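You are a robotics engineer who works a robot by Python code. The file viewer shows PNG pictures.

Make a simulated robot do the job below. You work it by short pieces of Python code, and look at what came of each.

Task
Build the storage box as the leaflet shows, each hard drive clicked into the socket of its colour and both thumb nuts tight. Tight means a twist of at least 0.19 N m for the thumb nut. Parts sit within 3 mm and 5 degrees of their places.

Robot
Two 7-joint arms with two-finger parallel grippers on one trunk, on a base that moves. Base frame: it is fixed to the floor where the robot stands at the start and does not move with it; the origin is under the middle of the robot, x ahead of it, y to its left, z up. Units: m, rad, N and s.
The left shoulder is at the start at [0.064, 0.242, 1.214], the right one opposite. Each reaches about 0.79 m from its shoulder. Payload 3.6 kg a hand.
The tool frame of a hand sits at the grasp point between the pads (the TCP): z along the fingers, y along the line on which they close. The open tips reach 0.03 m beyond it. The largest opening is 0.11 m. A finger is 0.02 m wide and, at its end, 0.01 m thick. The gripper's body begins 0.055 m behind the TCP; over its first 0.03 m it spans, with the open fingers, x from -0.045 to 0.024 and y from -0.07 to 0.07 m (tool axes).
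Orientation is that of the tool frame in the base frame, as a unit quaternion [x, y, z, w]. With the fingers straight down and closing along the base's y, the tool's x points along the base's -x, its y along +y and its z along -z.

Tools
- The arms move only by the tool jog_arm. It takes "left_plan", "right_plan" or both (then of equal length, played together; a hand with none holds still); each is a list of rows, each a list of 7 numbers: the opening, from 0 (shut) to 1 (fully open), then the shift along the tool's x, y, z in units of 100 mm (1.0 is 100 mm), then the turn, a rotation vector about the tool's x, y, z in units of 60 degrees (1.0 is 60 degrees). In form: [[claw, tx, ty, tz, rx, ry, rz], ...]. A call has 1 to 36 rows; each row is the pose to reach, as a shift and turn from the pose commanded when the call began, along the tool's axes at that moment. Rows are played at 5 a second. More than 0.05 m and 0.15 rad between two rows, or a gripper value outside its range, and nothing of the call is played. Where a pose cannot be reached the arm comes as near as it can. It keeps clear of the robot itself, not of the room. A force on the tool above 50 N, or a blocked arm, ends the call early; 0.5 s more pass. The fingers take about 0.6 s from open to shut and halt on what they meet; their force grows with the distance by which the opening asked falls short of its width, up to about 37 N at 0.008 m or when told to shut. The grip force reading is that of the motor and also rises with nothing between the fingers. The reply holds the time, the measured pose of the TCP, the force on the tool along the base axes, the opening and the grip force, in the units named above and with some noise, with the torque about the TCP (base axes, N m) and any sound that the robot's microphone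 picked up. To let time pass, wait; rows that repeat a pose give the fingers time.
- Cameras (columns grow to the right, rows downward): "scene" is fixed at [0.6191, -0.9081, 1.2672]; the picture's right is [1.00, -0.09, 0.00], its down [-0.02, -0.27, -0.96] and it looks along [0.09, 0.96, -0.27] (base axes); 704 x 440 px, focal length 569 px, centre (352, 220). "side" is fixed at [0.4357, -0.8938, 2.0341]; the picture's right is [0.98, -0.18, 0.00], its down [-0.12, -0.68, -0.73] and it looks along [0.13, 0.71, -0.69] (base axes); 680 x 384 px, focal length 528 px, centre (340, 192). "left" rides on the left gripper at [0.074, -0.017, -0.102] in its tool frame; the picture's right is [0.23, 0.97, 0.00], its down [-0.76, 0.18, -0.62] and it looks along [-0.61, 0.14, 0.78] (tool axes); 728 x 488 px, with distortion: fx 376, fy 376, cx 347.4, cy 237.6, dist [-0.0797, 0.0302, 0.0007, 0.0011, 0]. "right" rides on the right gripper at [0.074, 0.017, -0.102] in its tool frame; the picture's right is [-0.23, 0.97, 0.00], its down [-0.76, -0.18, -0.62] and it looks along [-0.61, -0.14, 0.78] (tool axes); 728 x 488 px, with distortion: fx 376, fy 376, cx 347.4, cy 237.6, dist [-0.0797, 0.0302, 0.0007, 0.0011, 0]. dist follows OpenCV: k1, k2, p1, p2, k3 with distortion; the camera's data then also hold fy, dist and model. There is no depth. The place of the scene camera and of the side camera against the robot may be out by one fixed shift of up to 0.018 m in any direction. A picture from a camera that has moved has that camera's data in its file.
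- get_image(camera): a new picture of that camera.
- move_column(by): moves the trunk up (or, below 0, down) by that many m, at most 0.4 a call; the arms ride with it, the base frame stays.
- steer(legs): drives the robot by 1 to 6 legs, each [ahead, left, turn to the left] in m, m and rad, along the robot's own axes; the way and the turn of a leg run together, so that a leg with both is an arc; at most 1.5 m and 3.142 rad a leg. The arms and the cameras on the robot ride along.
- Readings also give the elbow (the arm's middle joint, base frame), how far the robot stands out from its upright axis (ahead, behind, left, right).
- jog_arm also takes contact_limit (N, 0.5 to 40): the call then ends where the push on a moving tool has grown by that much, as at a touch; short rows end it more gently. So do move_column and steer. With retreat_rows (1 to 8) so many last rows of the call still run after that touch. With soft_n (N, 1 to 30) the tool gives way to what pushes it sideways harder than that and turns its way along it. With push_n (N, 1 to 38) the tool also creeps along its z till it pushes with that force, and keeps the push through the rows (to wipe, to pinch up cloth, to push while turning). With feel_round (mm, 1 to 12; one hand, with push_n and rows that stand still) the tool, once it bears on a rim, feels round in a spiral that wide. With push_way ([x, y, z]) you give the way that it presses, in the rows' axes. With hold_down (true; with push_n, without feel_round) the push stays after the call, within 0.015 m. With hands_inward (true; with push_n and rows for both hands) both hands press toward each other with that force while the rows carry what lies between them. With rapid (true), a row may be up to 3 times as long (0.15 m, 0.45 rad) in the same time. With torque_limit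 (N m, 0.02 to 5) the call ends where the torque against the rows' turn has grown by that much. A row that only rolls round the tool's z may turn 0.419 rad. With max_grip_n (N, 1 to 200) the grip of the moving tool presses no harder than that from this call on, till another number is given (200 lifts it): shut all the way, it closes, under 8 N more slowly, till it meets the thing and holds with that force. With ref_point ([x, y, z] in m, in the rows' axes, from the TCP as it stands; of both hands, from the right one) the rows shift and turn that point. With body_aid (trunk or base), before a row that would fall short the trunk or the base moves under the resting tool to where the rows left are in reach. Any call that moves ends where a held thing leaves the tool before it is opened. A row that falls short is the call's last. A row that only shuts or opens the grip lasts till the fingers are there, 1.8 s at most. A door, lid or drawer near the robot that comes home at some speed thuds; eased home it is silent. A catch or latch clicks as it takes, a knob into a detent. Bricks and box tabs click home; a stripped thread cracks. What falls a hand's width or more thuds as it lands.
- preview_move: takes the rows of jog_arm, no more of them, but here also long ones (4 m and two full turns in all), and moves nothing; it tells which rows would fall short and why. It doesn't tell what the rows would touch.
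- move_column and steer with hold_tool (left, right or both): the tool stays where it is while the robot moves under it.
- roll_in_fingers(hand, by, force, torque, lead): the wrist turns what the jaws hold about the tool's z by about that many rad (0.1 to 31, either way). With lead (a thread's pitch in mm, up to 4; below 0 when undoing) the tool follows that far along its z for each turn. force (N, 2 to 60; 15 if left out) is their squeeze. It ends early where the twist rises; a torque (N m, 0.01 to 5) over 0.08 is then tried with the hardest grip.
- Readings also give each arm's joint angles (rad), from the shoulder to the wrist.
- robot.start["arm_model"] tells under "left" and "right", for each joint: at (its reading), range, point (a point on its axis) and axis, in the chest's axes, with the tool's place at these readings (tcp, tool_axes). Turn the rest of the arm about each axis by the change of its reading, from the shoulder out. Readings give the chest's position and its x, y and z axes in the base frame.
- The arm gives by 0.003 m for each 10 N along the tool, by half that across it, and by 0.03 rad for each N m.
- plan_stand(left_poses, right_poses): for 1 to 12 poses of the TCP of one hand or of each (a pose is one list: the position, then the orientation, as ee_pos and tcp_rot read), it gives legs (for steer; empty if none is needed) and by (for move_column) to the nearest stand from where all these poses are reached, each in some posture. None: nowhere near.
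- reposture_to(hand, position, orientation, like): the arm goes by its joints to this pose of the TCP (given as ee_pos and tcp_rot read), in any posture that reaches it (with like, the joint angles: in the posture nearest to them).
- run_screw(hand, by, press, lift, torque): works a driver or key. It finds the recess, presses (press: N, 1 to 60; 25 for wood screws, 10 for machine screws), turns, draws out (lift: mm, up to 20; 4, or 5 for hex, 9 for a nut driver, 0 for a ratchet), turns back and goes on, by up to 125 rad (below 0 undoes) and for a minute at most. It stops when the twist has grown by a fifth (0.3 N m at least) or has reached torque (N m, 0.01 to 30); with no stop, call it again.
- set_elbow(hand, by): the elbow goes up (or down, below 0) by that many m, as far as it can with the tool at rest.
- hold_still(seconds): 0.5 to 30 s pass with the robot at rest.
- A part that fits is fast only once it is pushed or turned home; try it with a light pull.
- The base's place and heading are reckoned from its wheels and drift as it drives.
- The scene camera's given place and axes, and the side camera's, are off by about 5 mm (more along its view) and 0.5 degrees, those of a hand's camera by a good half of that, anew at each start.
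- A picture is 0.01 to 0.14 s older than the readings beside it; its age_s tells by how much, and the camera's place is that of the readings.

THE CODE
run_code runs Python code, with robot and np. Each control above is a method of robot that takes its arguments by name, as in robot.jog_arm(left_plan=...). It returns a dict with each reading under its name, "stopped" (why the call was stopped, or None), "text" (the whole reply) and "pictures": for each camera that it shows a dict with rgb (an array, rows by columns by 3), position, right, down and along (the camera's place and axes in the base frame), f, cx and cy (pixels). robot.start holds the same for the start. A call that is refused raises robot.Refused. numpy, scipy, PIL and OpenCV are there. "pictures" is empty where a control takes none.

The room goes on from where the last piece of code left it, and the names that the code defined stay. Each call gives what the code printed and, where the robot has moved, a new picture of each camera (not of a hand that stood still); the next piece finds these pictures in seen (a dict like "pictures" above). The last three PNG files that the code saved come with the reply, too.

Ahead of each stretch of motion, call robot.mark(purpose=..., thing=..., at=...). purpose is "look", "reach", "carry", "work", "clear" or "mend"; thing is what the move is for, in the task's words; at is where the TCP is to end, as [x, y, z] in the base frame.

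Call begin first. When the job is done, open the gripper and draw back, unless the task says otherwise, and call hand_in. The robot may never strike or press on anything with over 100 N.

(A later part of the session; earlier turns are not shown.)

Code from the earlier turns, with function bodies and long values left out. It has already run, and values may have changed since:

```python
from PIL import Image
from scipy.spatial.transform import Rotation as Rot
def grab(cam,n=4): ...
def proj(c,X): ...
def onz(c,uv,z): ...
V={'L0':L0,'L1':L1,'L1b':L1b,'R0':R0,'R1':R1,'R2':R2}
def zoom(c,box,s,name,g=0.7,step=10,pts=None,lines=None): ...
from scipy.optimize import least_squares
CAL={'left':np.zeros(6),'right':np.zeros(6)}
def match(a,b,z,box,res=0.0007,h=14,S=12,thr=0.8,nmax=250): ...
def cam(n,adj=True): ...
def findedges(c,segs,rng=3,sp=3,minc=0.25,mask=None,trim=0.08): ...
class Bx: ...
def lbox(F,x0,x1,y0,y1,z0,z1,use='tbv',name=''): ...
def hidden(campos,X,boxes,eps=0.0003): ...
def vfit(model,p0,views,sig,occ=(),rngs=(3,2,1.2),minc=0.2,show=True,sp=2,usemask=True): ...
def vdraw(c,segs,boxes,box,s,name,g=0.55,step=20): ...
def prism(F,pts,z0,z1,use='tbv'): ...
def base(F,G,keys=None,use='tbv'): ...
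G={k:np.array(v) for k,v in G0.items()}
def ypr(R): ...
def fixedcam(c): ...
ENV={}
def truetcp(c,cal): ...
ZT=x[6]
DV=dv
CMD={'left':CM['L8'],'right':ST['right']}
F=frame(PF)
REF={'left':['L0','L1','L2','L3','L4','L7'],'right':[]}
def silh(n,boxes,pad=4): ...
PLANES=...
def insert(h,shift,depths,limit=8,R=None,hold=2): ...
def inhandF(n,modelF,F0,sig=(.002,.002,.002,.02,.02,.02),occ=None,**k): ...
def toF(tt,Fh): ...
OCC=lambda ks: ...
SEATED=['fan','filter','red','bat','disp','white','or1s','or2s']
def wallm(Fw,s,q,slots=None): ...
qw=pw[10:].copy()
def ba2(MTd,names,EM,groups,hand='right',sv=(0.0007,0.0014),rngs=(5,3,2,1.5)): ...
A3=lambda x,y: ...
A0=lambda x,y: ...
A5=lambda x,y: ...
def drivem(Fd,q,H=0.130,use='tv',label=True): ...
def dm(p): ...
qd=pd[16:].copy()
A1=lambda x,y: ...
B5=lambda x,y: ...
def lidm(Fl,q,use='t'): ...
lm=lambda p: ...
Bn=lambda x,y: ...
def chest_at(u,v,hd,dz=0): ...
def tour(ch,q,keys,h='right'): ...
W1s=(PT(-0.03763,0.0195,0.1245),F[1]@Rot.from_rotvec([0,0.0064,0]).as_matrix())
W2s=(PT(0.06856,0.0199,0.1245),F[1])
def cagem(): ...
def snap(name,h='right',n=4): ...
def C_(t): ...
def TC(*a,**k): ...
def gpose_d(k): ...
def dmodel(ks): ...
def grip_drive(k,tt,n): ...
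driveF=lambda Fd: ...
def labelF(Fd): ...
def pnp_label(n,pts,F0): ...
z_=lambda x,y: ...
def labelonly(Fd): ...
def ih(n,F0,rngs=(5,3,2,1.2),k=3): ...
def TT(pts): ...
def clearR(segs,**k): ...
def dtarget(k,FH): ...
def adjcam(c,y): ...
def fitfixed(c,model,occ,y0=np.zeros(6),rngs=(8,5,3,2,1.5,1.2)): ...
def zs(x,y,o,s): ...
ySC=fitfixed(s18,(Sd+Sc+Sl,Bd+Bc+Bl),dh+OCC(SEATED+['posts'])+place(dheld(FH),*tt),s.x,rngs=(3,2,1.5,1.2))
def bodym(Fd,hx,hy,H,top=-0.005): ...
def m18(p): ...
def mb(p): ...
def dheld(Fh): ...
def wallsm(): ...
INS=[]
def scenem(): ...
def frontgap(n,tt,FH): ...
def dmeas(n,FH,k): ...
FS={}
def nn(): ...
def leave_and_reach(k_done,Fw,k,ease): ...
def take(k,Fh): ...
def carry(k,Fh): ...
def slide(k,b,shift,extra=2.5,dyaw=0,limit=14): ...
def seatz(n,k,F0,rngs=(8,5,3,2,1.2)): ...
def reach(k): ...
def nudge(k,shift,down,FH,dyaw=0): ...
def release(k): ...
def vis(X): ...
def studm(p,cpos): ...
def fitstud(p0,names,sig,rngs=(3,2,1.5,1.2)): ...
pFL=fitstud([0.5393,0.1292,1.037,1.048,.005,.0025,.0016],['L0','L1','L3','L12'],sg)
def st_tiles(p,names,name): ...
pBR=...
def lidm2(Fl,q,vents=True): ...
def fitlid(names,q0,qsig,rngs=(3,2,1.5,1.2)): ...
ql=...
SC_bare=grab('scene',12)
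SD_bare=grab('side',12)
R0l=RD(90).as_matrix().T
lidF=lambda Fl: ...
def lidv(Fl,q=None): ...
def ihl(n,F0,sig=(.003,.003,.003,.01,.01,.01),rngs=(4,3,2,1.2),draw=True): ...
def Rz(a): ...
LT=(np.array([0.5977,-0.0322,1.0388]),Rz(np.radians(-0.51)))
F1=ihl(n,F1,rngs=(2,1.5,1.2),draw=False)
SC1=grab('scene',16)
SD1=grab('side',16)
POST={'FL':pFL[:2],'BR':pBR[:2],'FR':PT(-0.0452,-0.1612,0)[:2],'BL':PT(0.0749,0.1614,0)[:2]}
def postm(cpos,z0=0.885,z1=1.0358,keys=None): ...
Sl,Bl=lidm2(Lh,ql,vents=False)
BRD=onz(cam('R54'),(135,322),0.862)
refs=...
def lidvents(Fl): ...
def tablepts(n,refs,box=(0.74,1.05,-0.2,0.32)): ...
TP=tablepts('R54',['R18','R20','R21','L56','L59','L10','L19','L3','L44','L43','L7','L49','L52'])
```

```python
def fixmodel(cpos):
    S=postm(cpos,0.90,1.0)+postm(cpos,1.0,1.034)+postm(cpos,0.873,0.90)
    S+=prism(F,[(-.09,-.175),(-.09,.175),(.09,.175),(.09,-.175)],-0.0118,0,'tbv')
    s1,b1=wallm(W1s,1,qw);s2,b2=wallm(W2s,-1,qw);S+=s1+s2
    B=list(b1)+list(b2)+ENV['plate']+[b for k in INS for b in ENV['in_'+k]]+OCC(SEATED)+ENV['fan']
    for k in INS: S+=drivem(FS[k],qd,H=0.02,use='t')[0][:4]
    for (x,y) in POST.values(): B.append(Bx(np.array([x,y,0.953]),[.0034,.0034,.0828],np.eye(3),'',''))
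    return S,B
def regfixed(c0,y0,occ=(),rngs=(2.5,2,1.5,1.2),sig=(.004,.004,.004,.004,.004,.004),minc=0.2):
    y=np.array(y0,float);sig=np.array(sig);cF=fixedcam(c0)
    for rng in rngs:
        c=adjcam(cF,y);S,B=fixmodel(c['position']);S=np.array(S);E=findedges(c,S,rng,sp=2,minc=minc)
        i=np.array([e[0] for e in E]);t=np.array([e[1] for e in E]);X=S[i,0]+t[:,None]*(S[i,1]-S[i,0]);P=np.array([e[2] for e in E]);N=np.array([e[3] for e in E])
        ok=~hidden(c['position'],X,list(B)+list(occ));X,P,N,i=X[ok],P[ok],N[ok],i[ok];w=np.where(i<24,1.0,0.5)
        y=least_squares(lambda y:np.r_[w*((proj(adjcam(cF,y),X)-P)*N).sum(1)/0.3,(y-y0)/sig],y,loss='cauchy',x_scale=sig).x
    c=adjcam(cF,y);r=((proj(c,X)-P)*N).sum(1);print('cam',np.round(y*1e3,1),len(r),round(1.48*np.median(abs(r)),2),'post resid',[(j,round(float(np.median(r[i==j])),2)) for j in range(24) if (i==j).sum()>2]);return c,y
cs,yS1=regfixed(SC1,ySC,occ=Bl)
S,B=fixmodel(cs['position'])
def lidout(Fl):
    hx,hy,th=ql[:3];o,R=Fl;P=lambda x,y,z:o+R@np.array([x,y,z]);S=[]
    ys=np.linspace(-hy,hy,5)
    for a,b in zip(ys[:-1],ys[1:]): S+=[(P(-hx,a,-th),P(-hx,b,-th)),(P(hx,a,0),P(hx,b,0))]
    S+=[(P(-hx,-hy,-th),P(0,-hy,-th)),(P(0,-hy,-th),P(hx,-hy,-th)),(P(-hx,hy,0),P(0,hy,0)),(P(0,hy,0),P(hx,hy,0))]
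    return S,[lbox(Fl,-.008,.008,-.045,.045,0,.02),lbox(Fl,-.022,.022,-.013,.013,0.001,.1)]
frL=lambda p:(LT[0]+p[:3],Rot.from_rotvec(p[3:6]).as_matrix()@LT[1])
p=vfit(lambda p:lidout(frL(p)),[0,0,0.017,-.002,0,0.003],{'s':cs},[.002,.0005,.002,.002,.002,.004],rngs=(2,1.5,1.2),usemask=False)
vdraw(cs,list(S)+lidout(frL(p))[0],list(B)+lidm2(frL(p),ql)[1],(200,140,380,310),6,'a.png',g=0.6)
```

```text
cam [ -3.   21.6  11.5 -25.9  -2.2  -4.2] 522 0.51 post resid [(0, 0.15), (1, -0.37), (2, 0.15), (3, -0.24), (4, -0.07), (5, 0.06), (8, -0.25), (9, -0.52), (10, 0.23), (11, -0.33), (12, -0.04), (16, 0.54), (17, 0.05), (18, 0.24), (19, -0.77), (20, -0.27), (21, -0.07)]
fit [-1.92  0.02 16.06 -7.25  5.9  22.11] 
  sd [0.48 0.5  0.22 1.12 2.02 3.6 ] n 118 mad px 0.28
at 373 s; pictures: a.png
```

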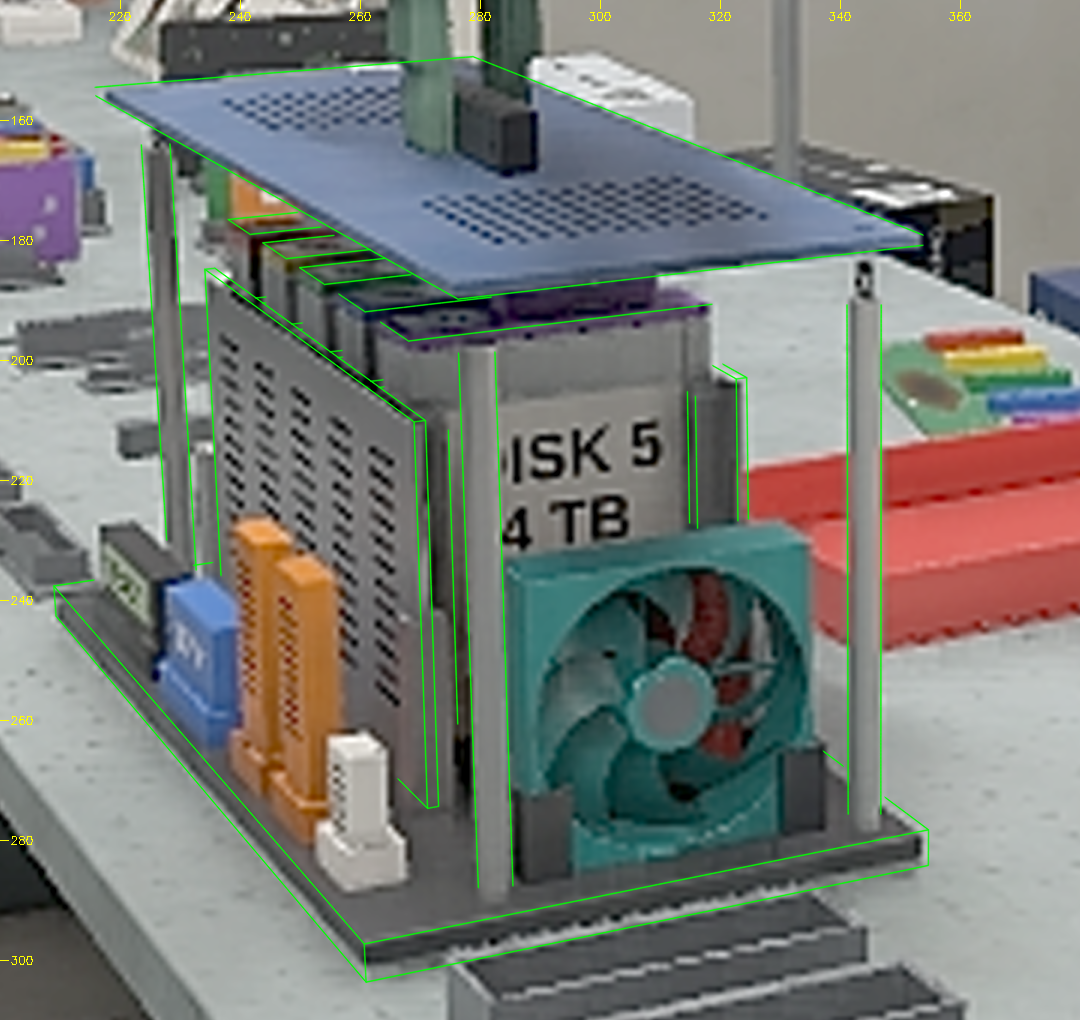

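```python
def fixmodel(cpos):
    S=postm(cpos,0.90,1.0)+postm(cpos,1.0,1.034)+postm(cpos,0.873,0.90)
    s1,b1=wallm(W1s,1,qw);s2,b2=wallm(W2s,-1,qw)
    B=list(b1)+list(b2)+ENV['plate']+[b for k in INS for b in ENV['in_'+k]]+OCC(SEATED)+ENV['fan']
    S+=[s for s in base(F,G)[0] if abs(s[0][2]-s[1][2])<1e-4]
    S+=drivem(FS['purple'],qd,H=0.02,use='t')[0][:4]
    for (x,y) in POST.values(): B.append(Bx(np.array([x,y,0.953]),[.0034,.0034,.0828],np.eye(3),'',''))
    return S,B+base(F,G)[1]
y0=ySC.copy();y0[3]-=0.0007
cs,yS1=regfixed(SC1,y0,occ=Bl,rngs=(1.5,1.2,1.2),sig=(.003,.003,.001,.002,.003,.003))
def lidout(Fl):
    hx,hy,th=ql[:3];o,R=Fl;P=lambda x,y,z:o+R@np.array([x,y,z]);S=[]
    ys=np.linspace(-hy,hy,7)
    for a,b in zip(ys[:-1],ys[1:]): S+=[(P(-hx,a,-th),P(-hx,b,-th)),(P(hx,a,0),P(hx,b,0))]
    S+=[(P(-hx,-hy,-th),P(0,-hy,-th)),(P(0,-hy,-th),P(hx,-hy,-th)),(P(-hx,hy,0),P(-0.035,hy,0)),(P(-0.035,hy,0),P(0.0,hy,0))]
    return S,[lbox(Fl,-.008,.008,-.045,.045,0,.02),lbox(Fl,-.022,.022,-.013,.013,0.001,.1)]
p=vfit(lambda p:lidout(frL(p)),[0,0,0.016,-.003,0,0.003],{'s':cs},[.002,.0005,.002,.002,.001,.004],rngs=(1.2,1.2,1.2),usemask=False)
S,B=fixmodel(cs['position'])
vdraw(cs,list(S)+lidm2(frL(p),ql,vents=False)[0]+lidout(frL(p))[0]+studm(pBR,cs['position'])+studm(pFL,cs['position']),list(B),(210,145,360,205),9.5,'a.png',g=0.6)
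zoom(cs,(210,145,360,205),9.5,'b.png',g=0.6)
```

```text
cam [ 1.3 24.5 -8.4 -9.1 -6.1 -5.8] 213 0.33 post resid [(1, -0.16), (5, -0.02), (9, -0.12), (13, 0.03), (17, 0.19), (21, -0.23)]
fit [ 0.78  0.09 15.26  3.47 16.47 26.39] 
  sd [0.67 0.52 0.28 1.51 1.88 4.73] n 115 mad px 0.32
at 373 s; pictures: a.png, b.png
```

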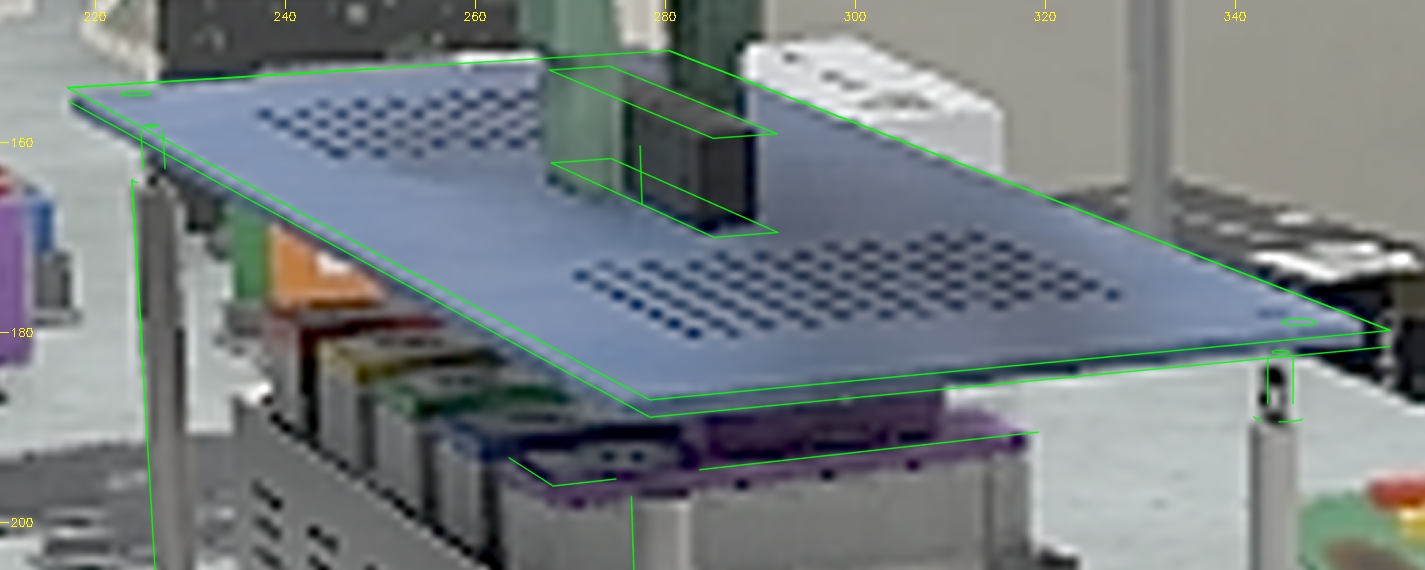

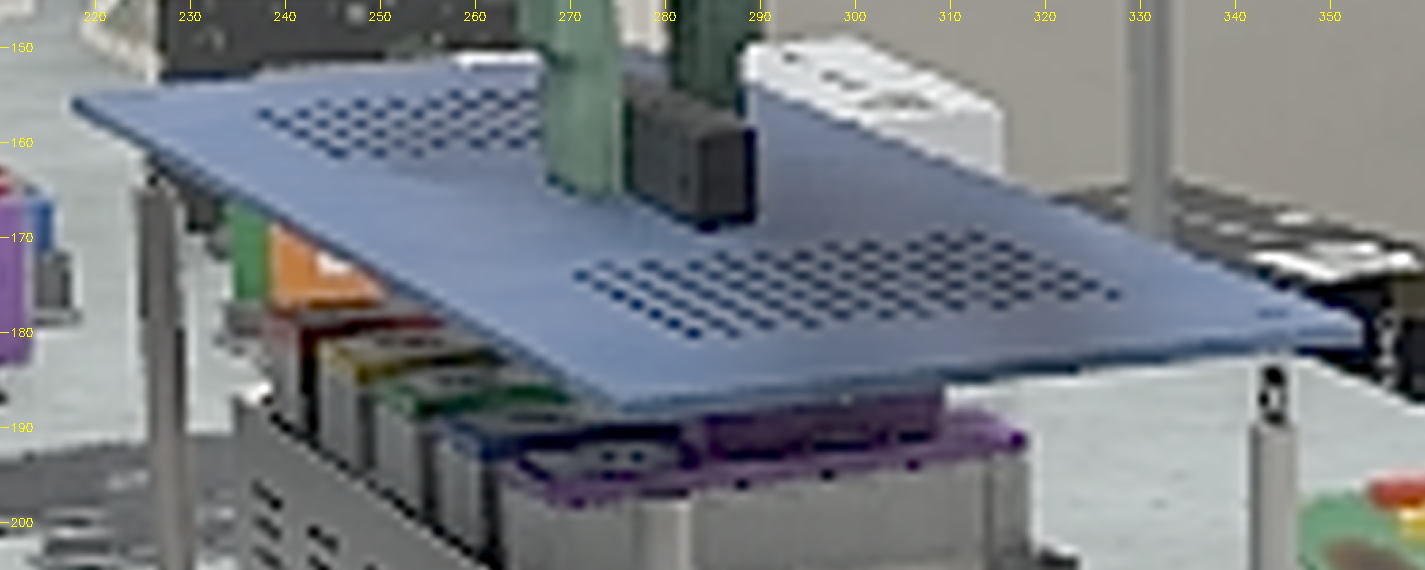

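```python
cs=adjcam(fixedcam(SC1),ySC);cd=fixedcam(SD1)
Lh=(LT[0]+[0,0,0.0165],LT[1]);LP=lambda Fl,x,y,z=0:Fl[0]+Fl[1]@np.array([x,y,z])
for nm,c in(('scene',cs),('side',cd)):
    print(nm,'FL corner',proj(c,LP(Lh,-ql[0],ql[1],-.0015)),'FL hole',proj(c,LP(Lh,-.0602,.1612)),'FL post top',proj(c,np.r_[pFL[:2],1.0358]),'post mid',proj(c,np.r_[pFL[:2],1.0]),'stud top',proj(c,np.r_[pFL[:2],1.0478]))
    print(nm,'BR corner',proj(c,LP(Lh,ql[0],-ql[1],-.0015)),'BR hole',proj(c,LP(Lh,.0602,-.1612)),'BR post top',proj(c,np.r_[pBR[:2],1.0358]),'FR corner',proj(c,LP(Lh,-ql[0],-ql[1],-.0015)),'FR post top',proj(c,np.r_[POST['FR'],1.0358]))
def side2(ims,box,s,name): Image.fromarray(np.hstack([zoom(c,box,s,None,g=0.7,step=2) for c in ims])).save(name)
side2([SC_bare,SC1],(214,150,236,172),30,'a.png');side2([SD_bare,SD1],(262,144,284,166),30,'b.png');side2([SC_bare,SC1],(336,172,358,194),30,'c.png')
def fitTP(n,TP,prior=np.zeros(6),sig=(.0015,.0015,.001,.0025,.002,.002)):
    c0=cam(n,False);t0=truetcp(c0,CAL['right']);sig=np.array(sig)
    def cc(y):
        Rr=Rot.from_rotvec(y[3:6]);d=dict(c0);d.update(position=t0[0]+y[:3]+Rr.apply(c0['position']-t0[0]),right=Rr.apply(c0['right']),down=Rr.apply(c0['down']),along=Rr.apply(c0['along']));return d
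    def res(z):
        y=prior+z[:6]*sig;c=cc(y);R=[z]
        for j,(a,X,P) in enumerate(TP): R.append((min(1,np.sqrt(6/len(X)))*(proj(c,X+np.r_[z[6+2*j:8+2*j]*0.0005,0])-P)/0.4).ravel())
        return np.concatenate(R)
    s=least_squares(res,np.zeros(6+2*len(TP)),loss='soft_l1');y=prior+s.x[:6]*sig;sd=np.sqrt(np.diag(np.linalg.inv(s.jac.T@s.jac)))[:6]*sig
    print('adj',np.round(y*1e3,2),'sd',np.round(sd*1e3,2));return (t0[0]+y[:3],Rot.from_rotvec(y[3:6])*t0[1])
def holes(tt,FH):
    Fw=toF(tt,FH);a=LP(Fw,-.0602,.1612)-LP(LT,-.0602,.1612);b=LP(Fw,.0602,-.1612)-LP(LT,.0602,-.1612)
    print('FL',np.round(a*1e3,2),'BR',np.round(b*1e3,2),'centre',np.round((a+b)/2*1e3,2),'yaw',round(Rot.from_matrix(Fw[1]@LT[1].T).as_rotvec()[2]*1e3,1));return Fw
FH=(F1[0],Rz(0.0009)@R0l)
tt=fitTP('R54',TP,np.array([-0.0015,0.001,0,-0.003,0.001,0.001]));Fw=holes(tt,FH)
tt=fitTP('R54',TP);Fw=holes(tt,FH)
```

```text
scene FL corner [217.6723 155.2501] FL hole [224.7045 155.076 ] FL post top [225.2223 164.0818] post mid [226.1842 180.4592] stud top [224.8963 158.5321]
scene BR corner [352.508  179.4779] BR hole [343.0447 177.8471] BR post top [343.1836 188.8017] FR corner [273.8358 187.7647] FR post top [278.4139 196.064 ]
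side FL corner [263.1279 150.8036] FL hole [268.6999 151.4196] FL post top [269.2779 156.4745] post mid [270.3756 165.664 ] stud top [268.9022 153.329 ]
side BR corner [371.5563 202.1297] BR hole [365.0907 200.4786] BR post top [364.9555 205.7584] FR corner [325.2783 223.6581] FR post top [326.7554 223.476 ]
adj [-2.66 -0.74  0.2  -2.93 -1.81 -0.09] sd [0.57 0.63 0.64 1.45 1.57 1.12]
FL [-0.72 -1.76 17.71] BR [ 0.96 -1.14 19.01] centre [ 0.12 -1.45 18.36] yaw 5.2
adj [-2.52 -0.98  0.05 -2.16 -1.68  0.15] sd [0.58 0.63 0.62 1.55 1.47 1.09]
FL [-0.61 -1.98 17.69] BR [ 1.14 -1.34 18.73] centre [ 0.27 -1.66 18.21] yaw 5.4
at 373 s; pictures: a.png, b.png, c.png
```

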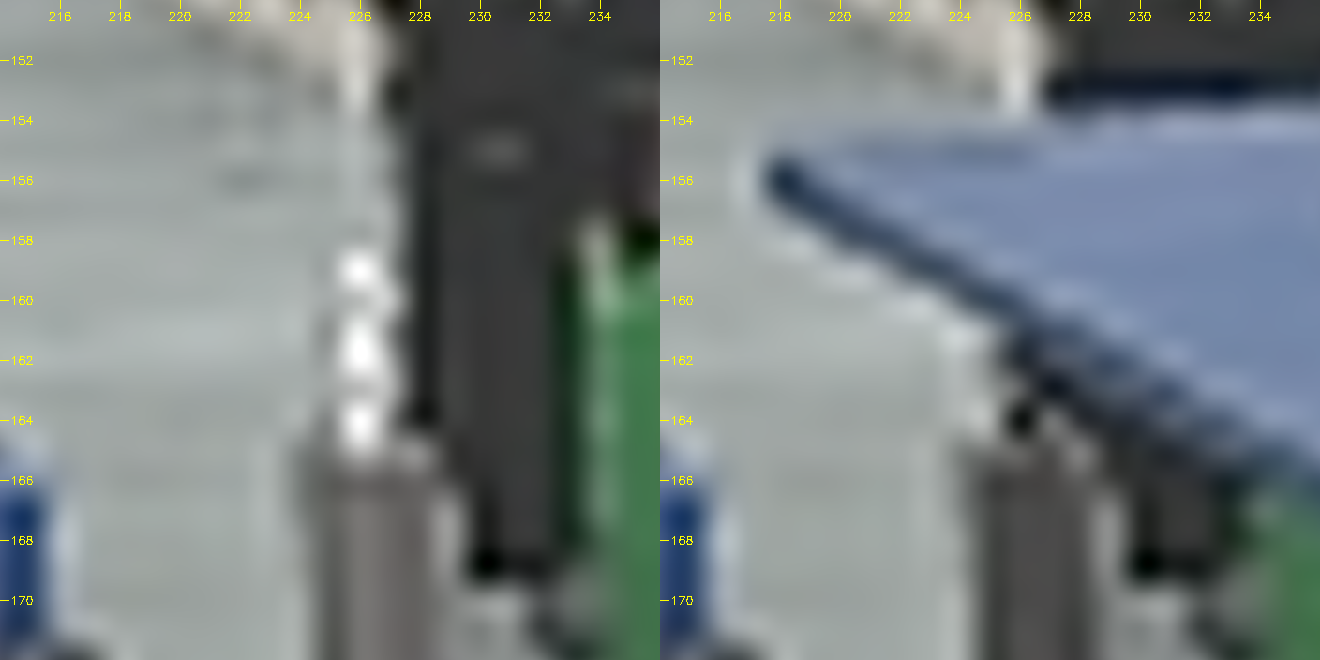

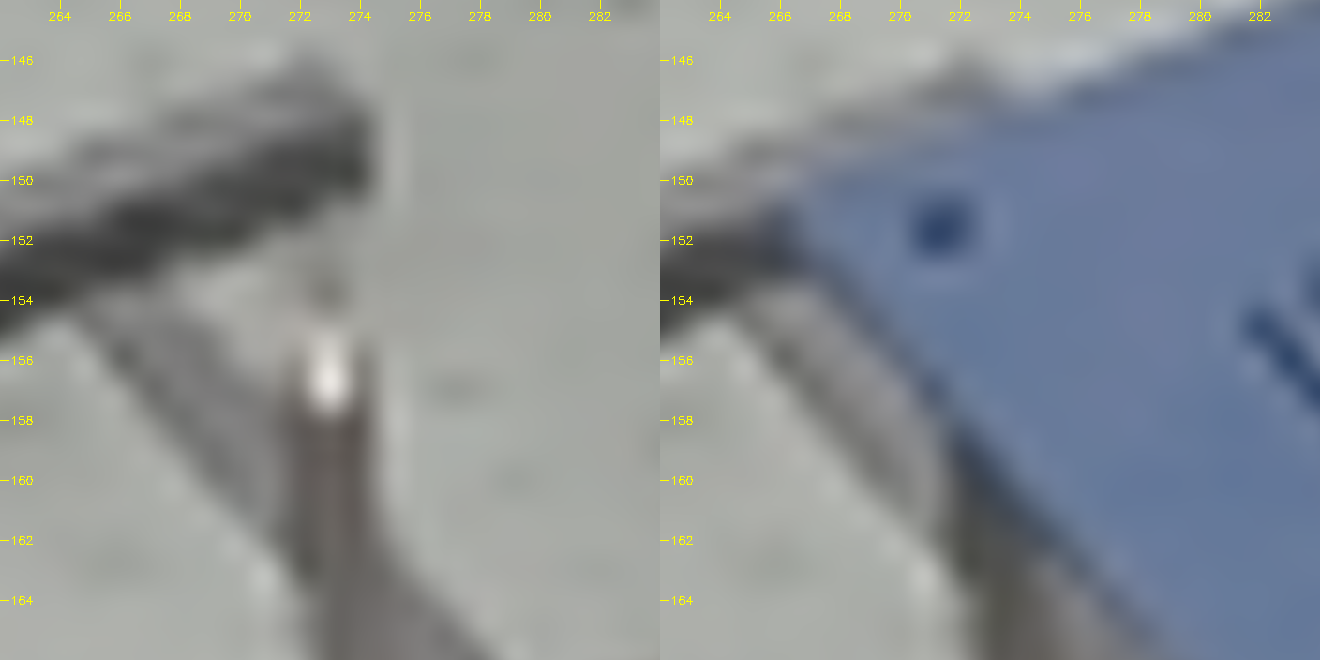

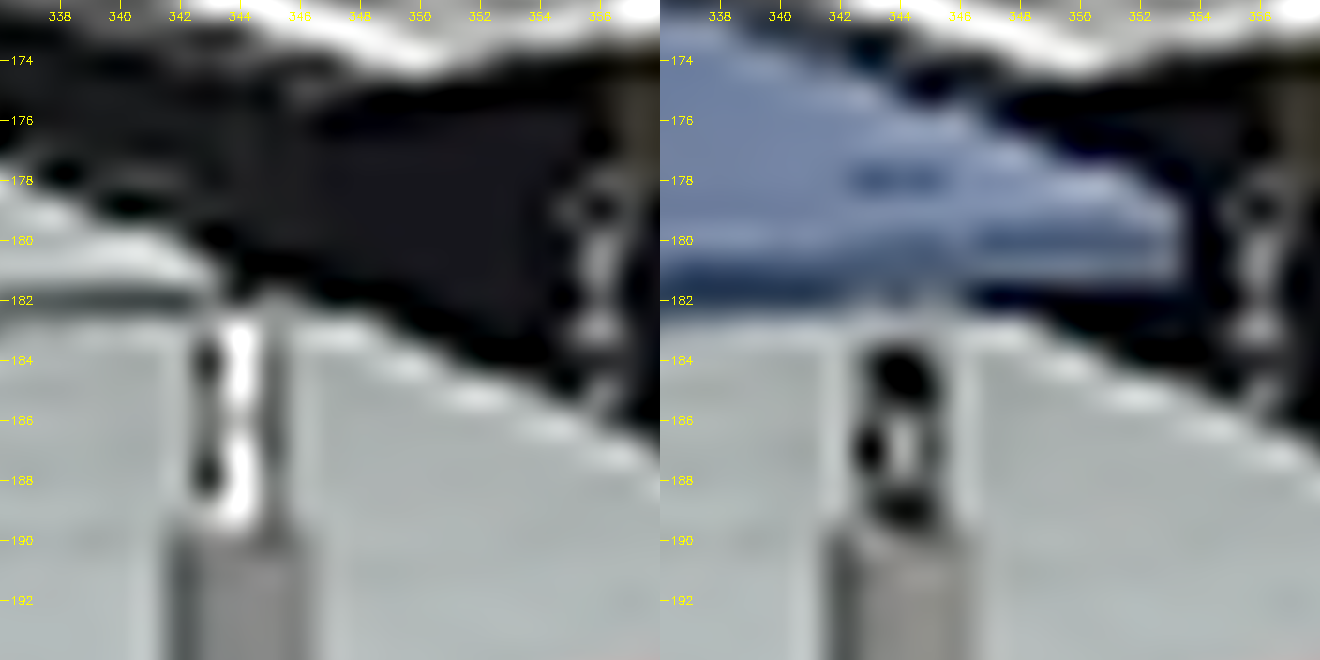

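```python
def wls(rows):
    A=np.array([r[0] for r in rows],float);y=np.array([r[1] for r in rows],float);s=np.array([r[2] for r in rows],float)
    C=np.linalg.inv((A/s[:,None]).T@(A/s[:,None]));x=C@((A/s[:,None]).T@(y/s));print('U,V,yaw',x.round(2),'sd',np.sqrt(np.diag(C)).round(2),'res',((A@x-y)/s).round(1));return x
x=wls([([.89,-.45,.116],.05,.45),([.966,-.26,-.14],-2.4,.9),([.92,-.39,-.125],-2.2,1.),([1,0,0],.1,.9),([0,1,0],-1.45,.9),([0,0,1],5.2,1.8),([1,0,0],1.2,1.2),([0,1,0],.8,1.),([.39,.92,-.118],-2.3,2.)])
# side camera: register on the box in the bare picture and overlay
cd,ySD=regfixed(SD_bare,np.r_[ySC[:3],0,-0.004,0],rngs=(6,4,3,2,1.5,1.2),sig=(.005,.005,.005,.01,.01,.01))
S,B=fixmodel(cd['position']);vdraw(cd,list(S)+studm(pFL,cd['position'])+studm(pBR,cd['position']),list(B),(255,140,385,285),7,'a.png',g=0.6)
c1=adjcam(fixedcam(SD1),ySD);Le=(LT[0]+[x[0]*1e-3,x[1]*1e-3,0.0176],Rz(x[2]*1e-3)@LT[1])
Image.fromarray(np.hstack([vdraw(c1,lidm2(Le,ql)[0],[],(260,136,335,196),9,None,g=0.6,step=10),zoom(c1,(260,136,335,196),9,None,g=0.6)])).save('b.png')
```

```text
U,V,yaw [-0.73 -0.19  6.  ] sd [0.41 0.6  1.57] res [ 0.2  1.   0.9 -0.9  1.4  0.4 -1.6 -1.   0.6]
cam [ -1.2  18.   -6.3   8.5   0.  -37.1] 129 0.8 post resid [(1, -0.05), (9, 0.25)]
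at 373 s; pictures: a.png, b.png
```

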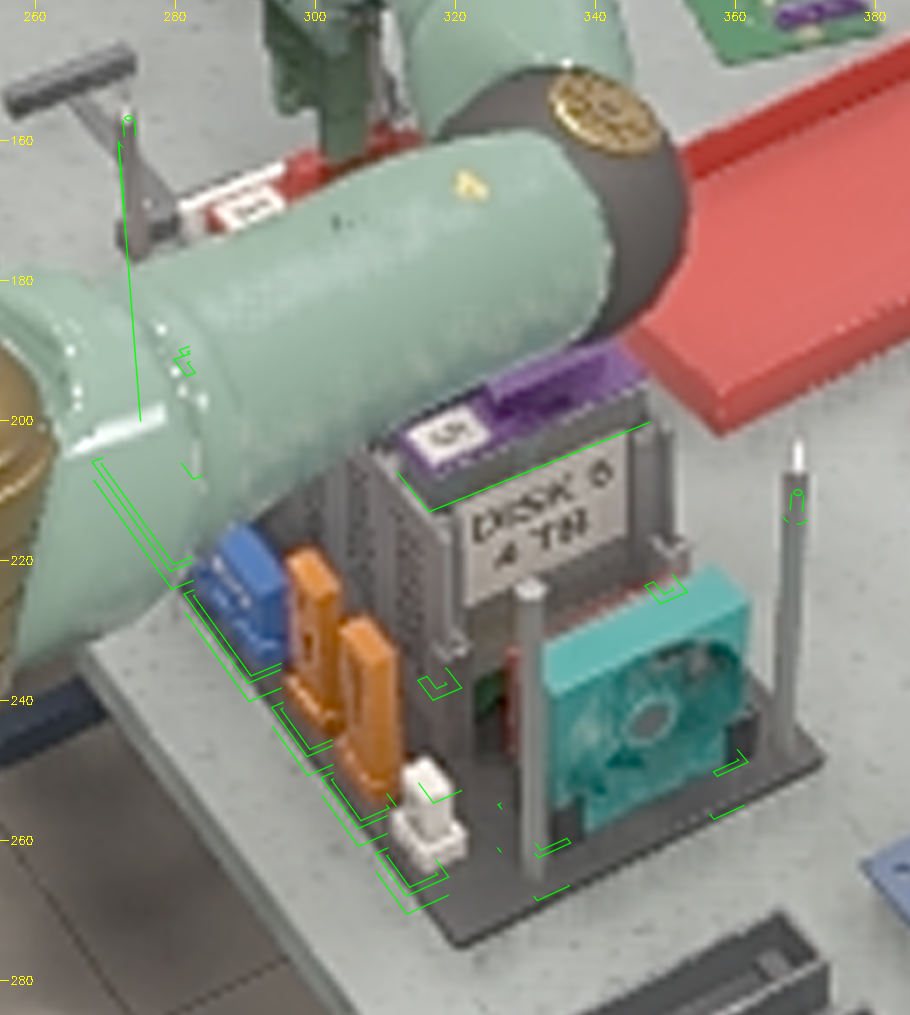

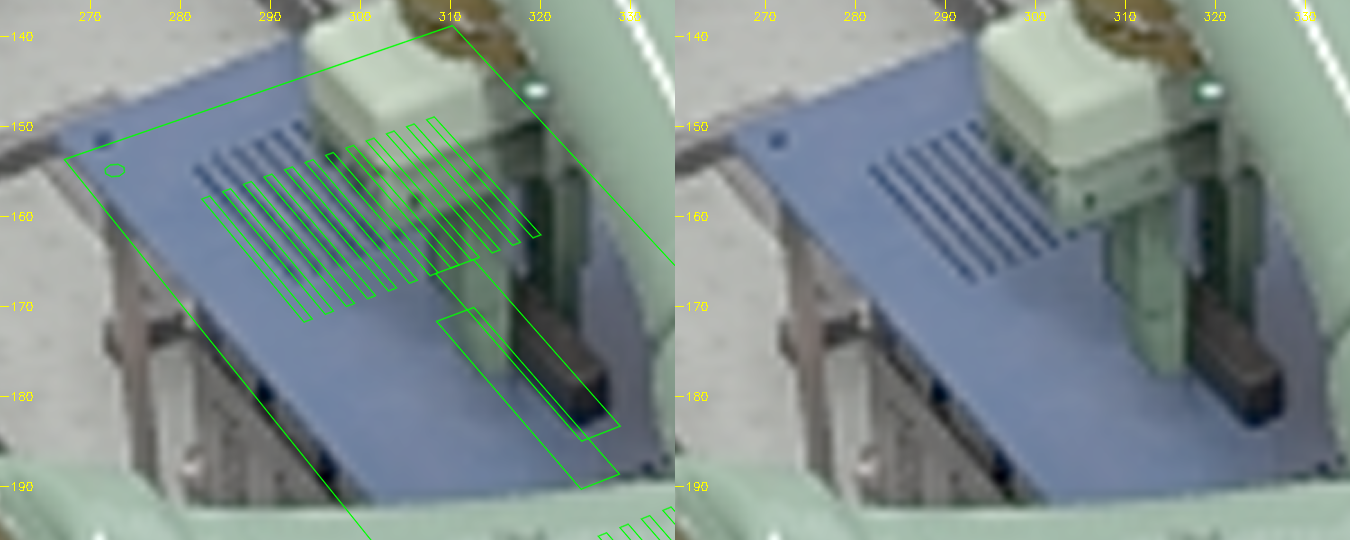

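```python
cF=fixedcam(SD_bare)
Xs=np.array([np.r_[pFL[:2],1.0358],np.r_[pBR[:2],1.0358],np.r_[POST['FR'],1.0358],np.r_[POST['FR'],0.8701],np.r_[pBR[:2],0.8701]]);Ps=np.array([(272.8,156.8),(368.8,207.6),(330.9,224.3),(331.4,264.8),(366.9,247.6)])
y0=np.r_[ySC[:3],0,0,0];sg=np.array([.005,.005,.005,.01,.01,.01])
y1=least_squares(lambda y:np.r_[((proj(adjcam(cF,y),Xs)-Ps)/np.array([.3,.3,.3,.7,.7])[:,None]).ravel(),(y-y0)/sg],y0,x_scale=sg).x;print(y1*1e3,proj(adjcam(cF,y1),Xs)-Ps)
def gm(c,poly):
    return c
armocc=[Bx(np.array([0.45,-0.33,1.24]),[.2,.06,.06],np.eye(3),'','')]
cd,ySD=regfixed(SD_bare,y1,occ=armocc,rngs=(1.2,1.2),sig=(.002,.002,.002,.001,.001,.002))
S,B=fixmodel(cd['position']);vdraw(cd,list(S)+studm(pFL,cd['position'])+studm(pBR,cd['position']),[],(255,140,385,285),7,'a.png',g=0.6)
c1=adjcam(fixedcam(SD1),ySD)
Image.fromarray(np.hstack([vdraw(c1,lidm2(Le,ql)[0]+postm(c1['position'],keys=['FL']),[],(260,136,335,196),9,None,g=0.6,step=10),zoom(c1,(260,136,335,196),9,None,g=0.6)])).save('b.png')
```

```text
[-5.1577 13.8863 -3.9036 -0.2779  0.71   -6.9638] [[-0.0187 -0.0625]
 [ 0.3225 -0.4914]
 [-0.1934  0.4228]
 [-0.3022  0.5243]
 [-0.2851  0.1722]]
cam [-5.3 13.1 -4.4 -0.6  0.9 -7.1] 19 0.39 post resid [(1, 0.59), (9, -0.01)]
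at 373 s; pictures: a.png, b.png
```

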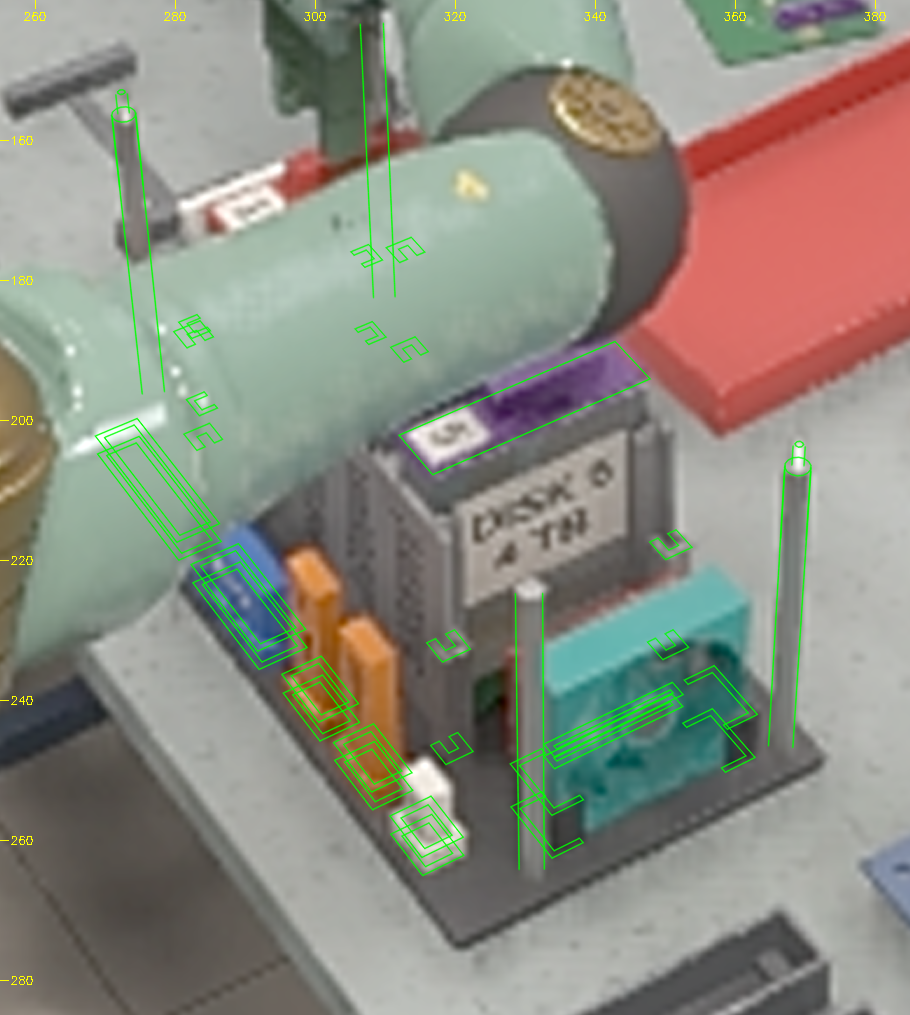

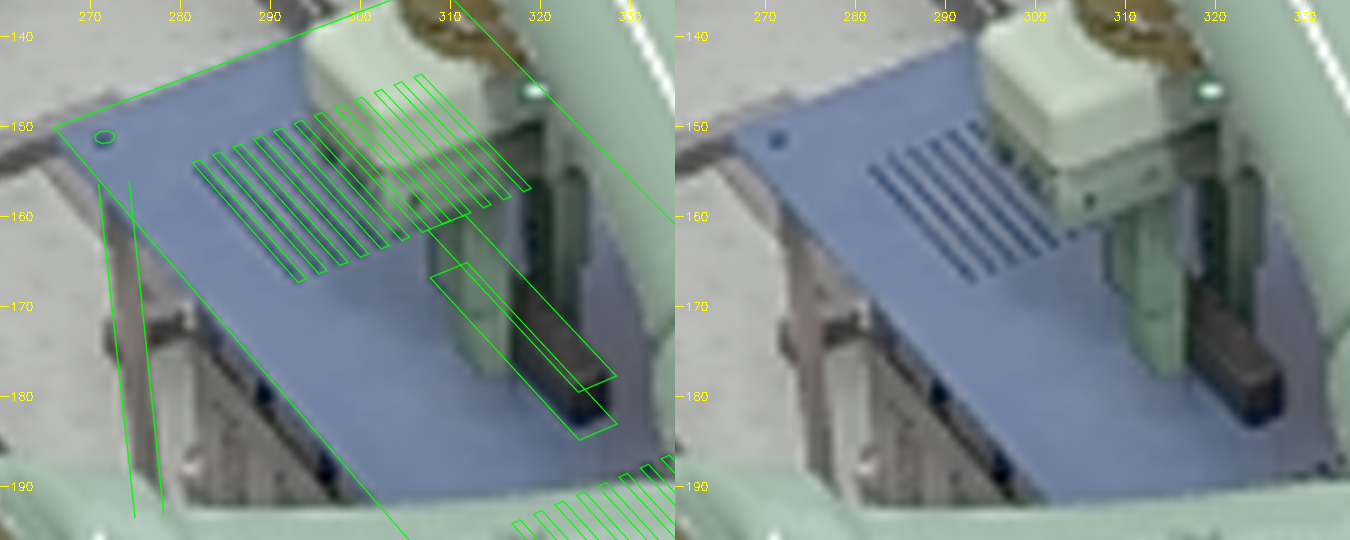

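```python
def lidcheck(prior=np.array([-0.0025,0.0,0,-0.003,0,0])):
    global F1,SC1,SD1
    n=nn();snap(n,n=8);F1=ihl(n,F1,rngs=(2,1.5,1.2),draw=False);V[n]['extra']=silh(n,[lbox(F1,-.072,.072,-.08,.174,-.003,0)],pad=3)
    TP=tablepts(n,['R18','R20','R21','L56','L59','L10','L19','L3','L44','L43','L7','L49','L52'])
    tt=fitTP(n,TP,prior);Fw=holes(tt,(F1[0],Rz(0.0009)@R0l))
    SC1=grab('scene',16);SD1=grab('side',16)
    Image.fromarray(np.vstack([np.hstack([zoom(SC1,(214,150,236,172),21,None,step=2),zoom(SC1,(336,172,358,194),21,None,step=2),zoom(SD1,(262,144,284,166),21,None,step=2)])])).save('a.png')
    return n,tt,Fw
tt=fitTP('R54',TP,np.array([-0.0025,0.0,0,-0.003,0,0]));holes(tt,FH)
r=insert('right',(0.0007,0.0004),[1.2,3.0],limit=3,R=Rot.from_rotvec([0,0,-0.002])*CMD['right'][1],hold=2)
n,tt,Fw=lidcheck()
```

```text
adj [-2.83 -0.66  0.19 -3.13 -2.12 -0.32] sd [0.54 0.58 0.63 1.38 1.49 1.04]
FL [-0.83 -1.67 17.65] BR [ 0.77 -1.08 19.06] centre [-0.03 -1.38 18.35] yaw 5.0
t=373.8 right p=[ 596.7  -32.4 1089.4] ypr=[89.38  0.08  0.04] F=[-0.1  0.2 -3.2] M=[ 0.02 -0.01  0.  ] w=0.0155 gf=37.1 stopped=None
   miss mm=[-1.76  2.59  2.33] mrad=[-1.5 -0.6  3.4] ee-cam=[ 0.9 -2.  -0.8]
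   ['left_mean force: [0.57, 0.31, 0.45]', 'right_mean force: [-0.23, -0.5, -3.76]']
went down 2.0 mm
fit [ 0.02 -0.03 -0.44 -7.05  6.65  3.82] 
  sd [0.03 0.04 0.05 0.9  1.01 0.58] n 394 mad px 0.27
R55 lid in hand [ 0.73 -0.55 33.25] [-17.8   5.7   4.9]
adj [-1.66 -1.    0.1  -2.35 -2.58 -1.21] sd [0.55 0.59 0.63 1.41 1.54 1.09]
FL [ 1.32 -0.17 15.35] BR [ 0.02 -0.64 16.96] centre [ 0.67 -0.41 16.15] yaw -4.0
at 374 s; pictures: scene, side, a.png
```

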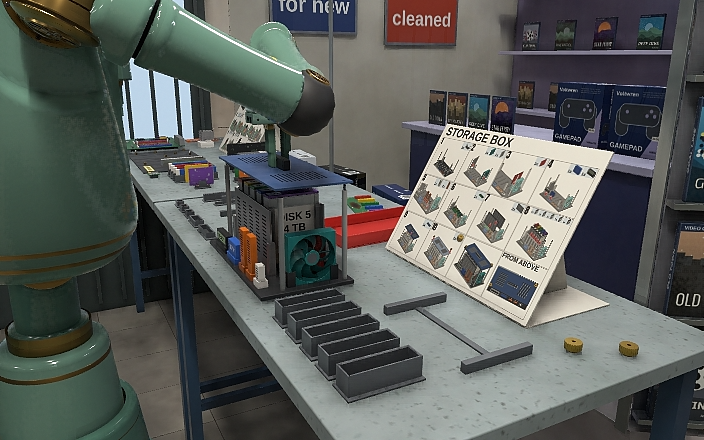

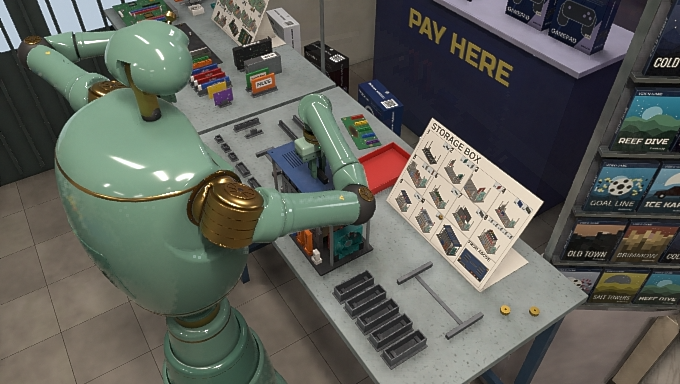

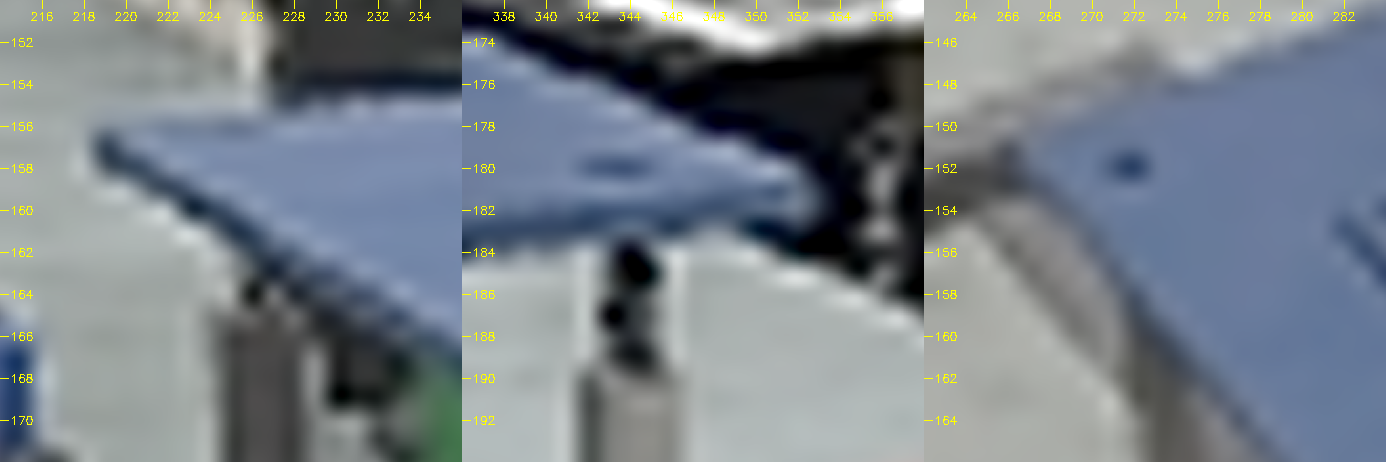

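```python
r=insert('right',(0.0006,-0.0003),[0.8,2.5,4.5,6.5,9,12,15,17],limit=5,hold=2)
n=nn();snap(n,n=8)
f=inhandF(n,lidvents,(F1[0],Rot.from_rotvec([-0.009,-0.002,0.001]).as_matrix()@R0l),sig=(.002,.002,.002,1e-5,.02,.01),rngs=(4,2,1.5,1.2),show=False);print(n,np.round(f[0]*1e3,2),np.round(Rot.from_matrix(f[1]@R0l.T).as_rotvec()*1e3,1))
SC2=grab('scene',12);SD2=grab('side',12)
Image.fromarray(np.hstack([zoom(SC2,(214,150,236,172),21,None,step=2),zoom(SC2,(336,172,358,194),21,None,step=2),zoom(SD2,(262,144,284,166),21,None,step=2)])).save('a.png');zoom(SC2,(210,145,360,205),9.5,'b.png',g=0.6)
```

```text
t=376.1 right p=[ 598.6  -35.2 1074.5] ypr=[89.37  0.01  0.06] F=[-0.5 -0.3 -2.2] M=[ 0.23 -0.07  0.02] w=0.0155 gf=37.7 stopped=stopped in row 9 (right hand): the force on the tool changed by as much as was asked; the commanded pose now lies on the row's line, as far along as the tool got
   miss mm=[-0.47  0.17  4.43] mrad=[-0.2 -1.   3.3] ee-cam=[-0.   0.2 -0.8]
   ["stopped in row 9 (right hand): the force on the tool changed by as much as was asked; the commanded pose now lies on the row's line, as far along as the tool got"]
went down 14.9 mm
R56 [ 0.8  -0.25 32.76] [-9.  -4.6 -1. ]
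at 376 s; pictures: scene, right, side, a.png, b.png
```

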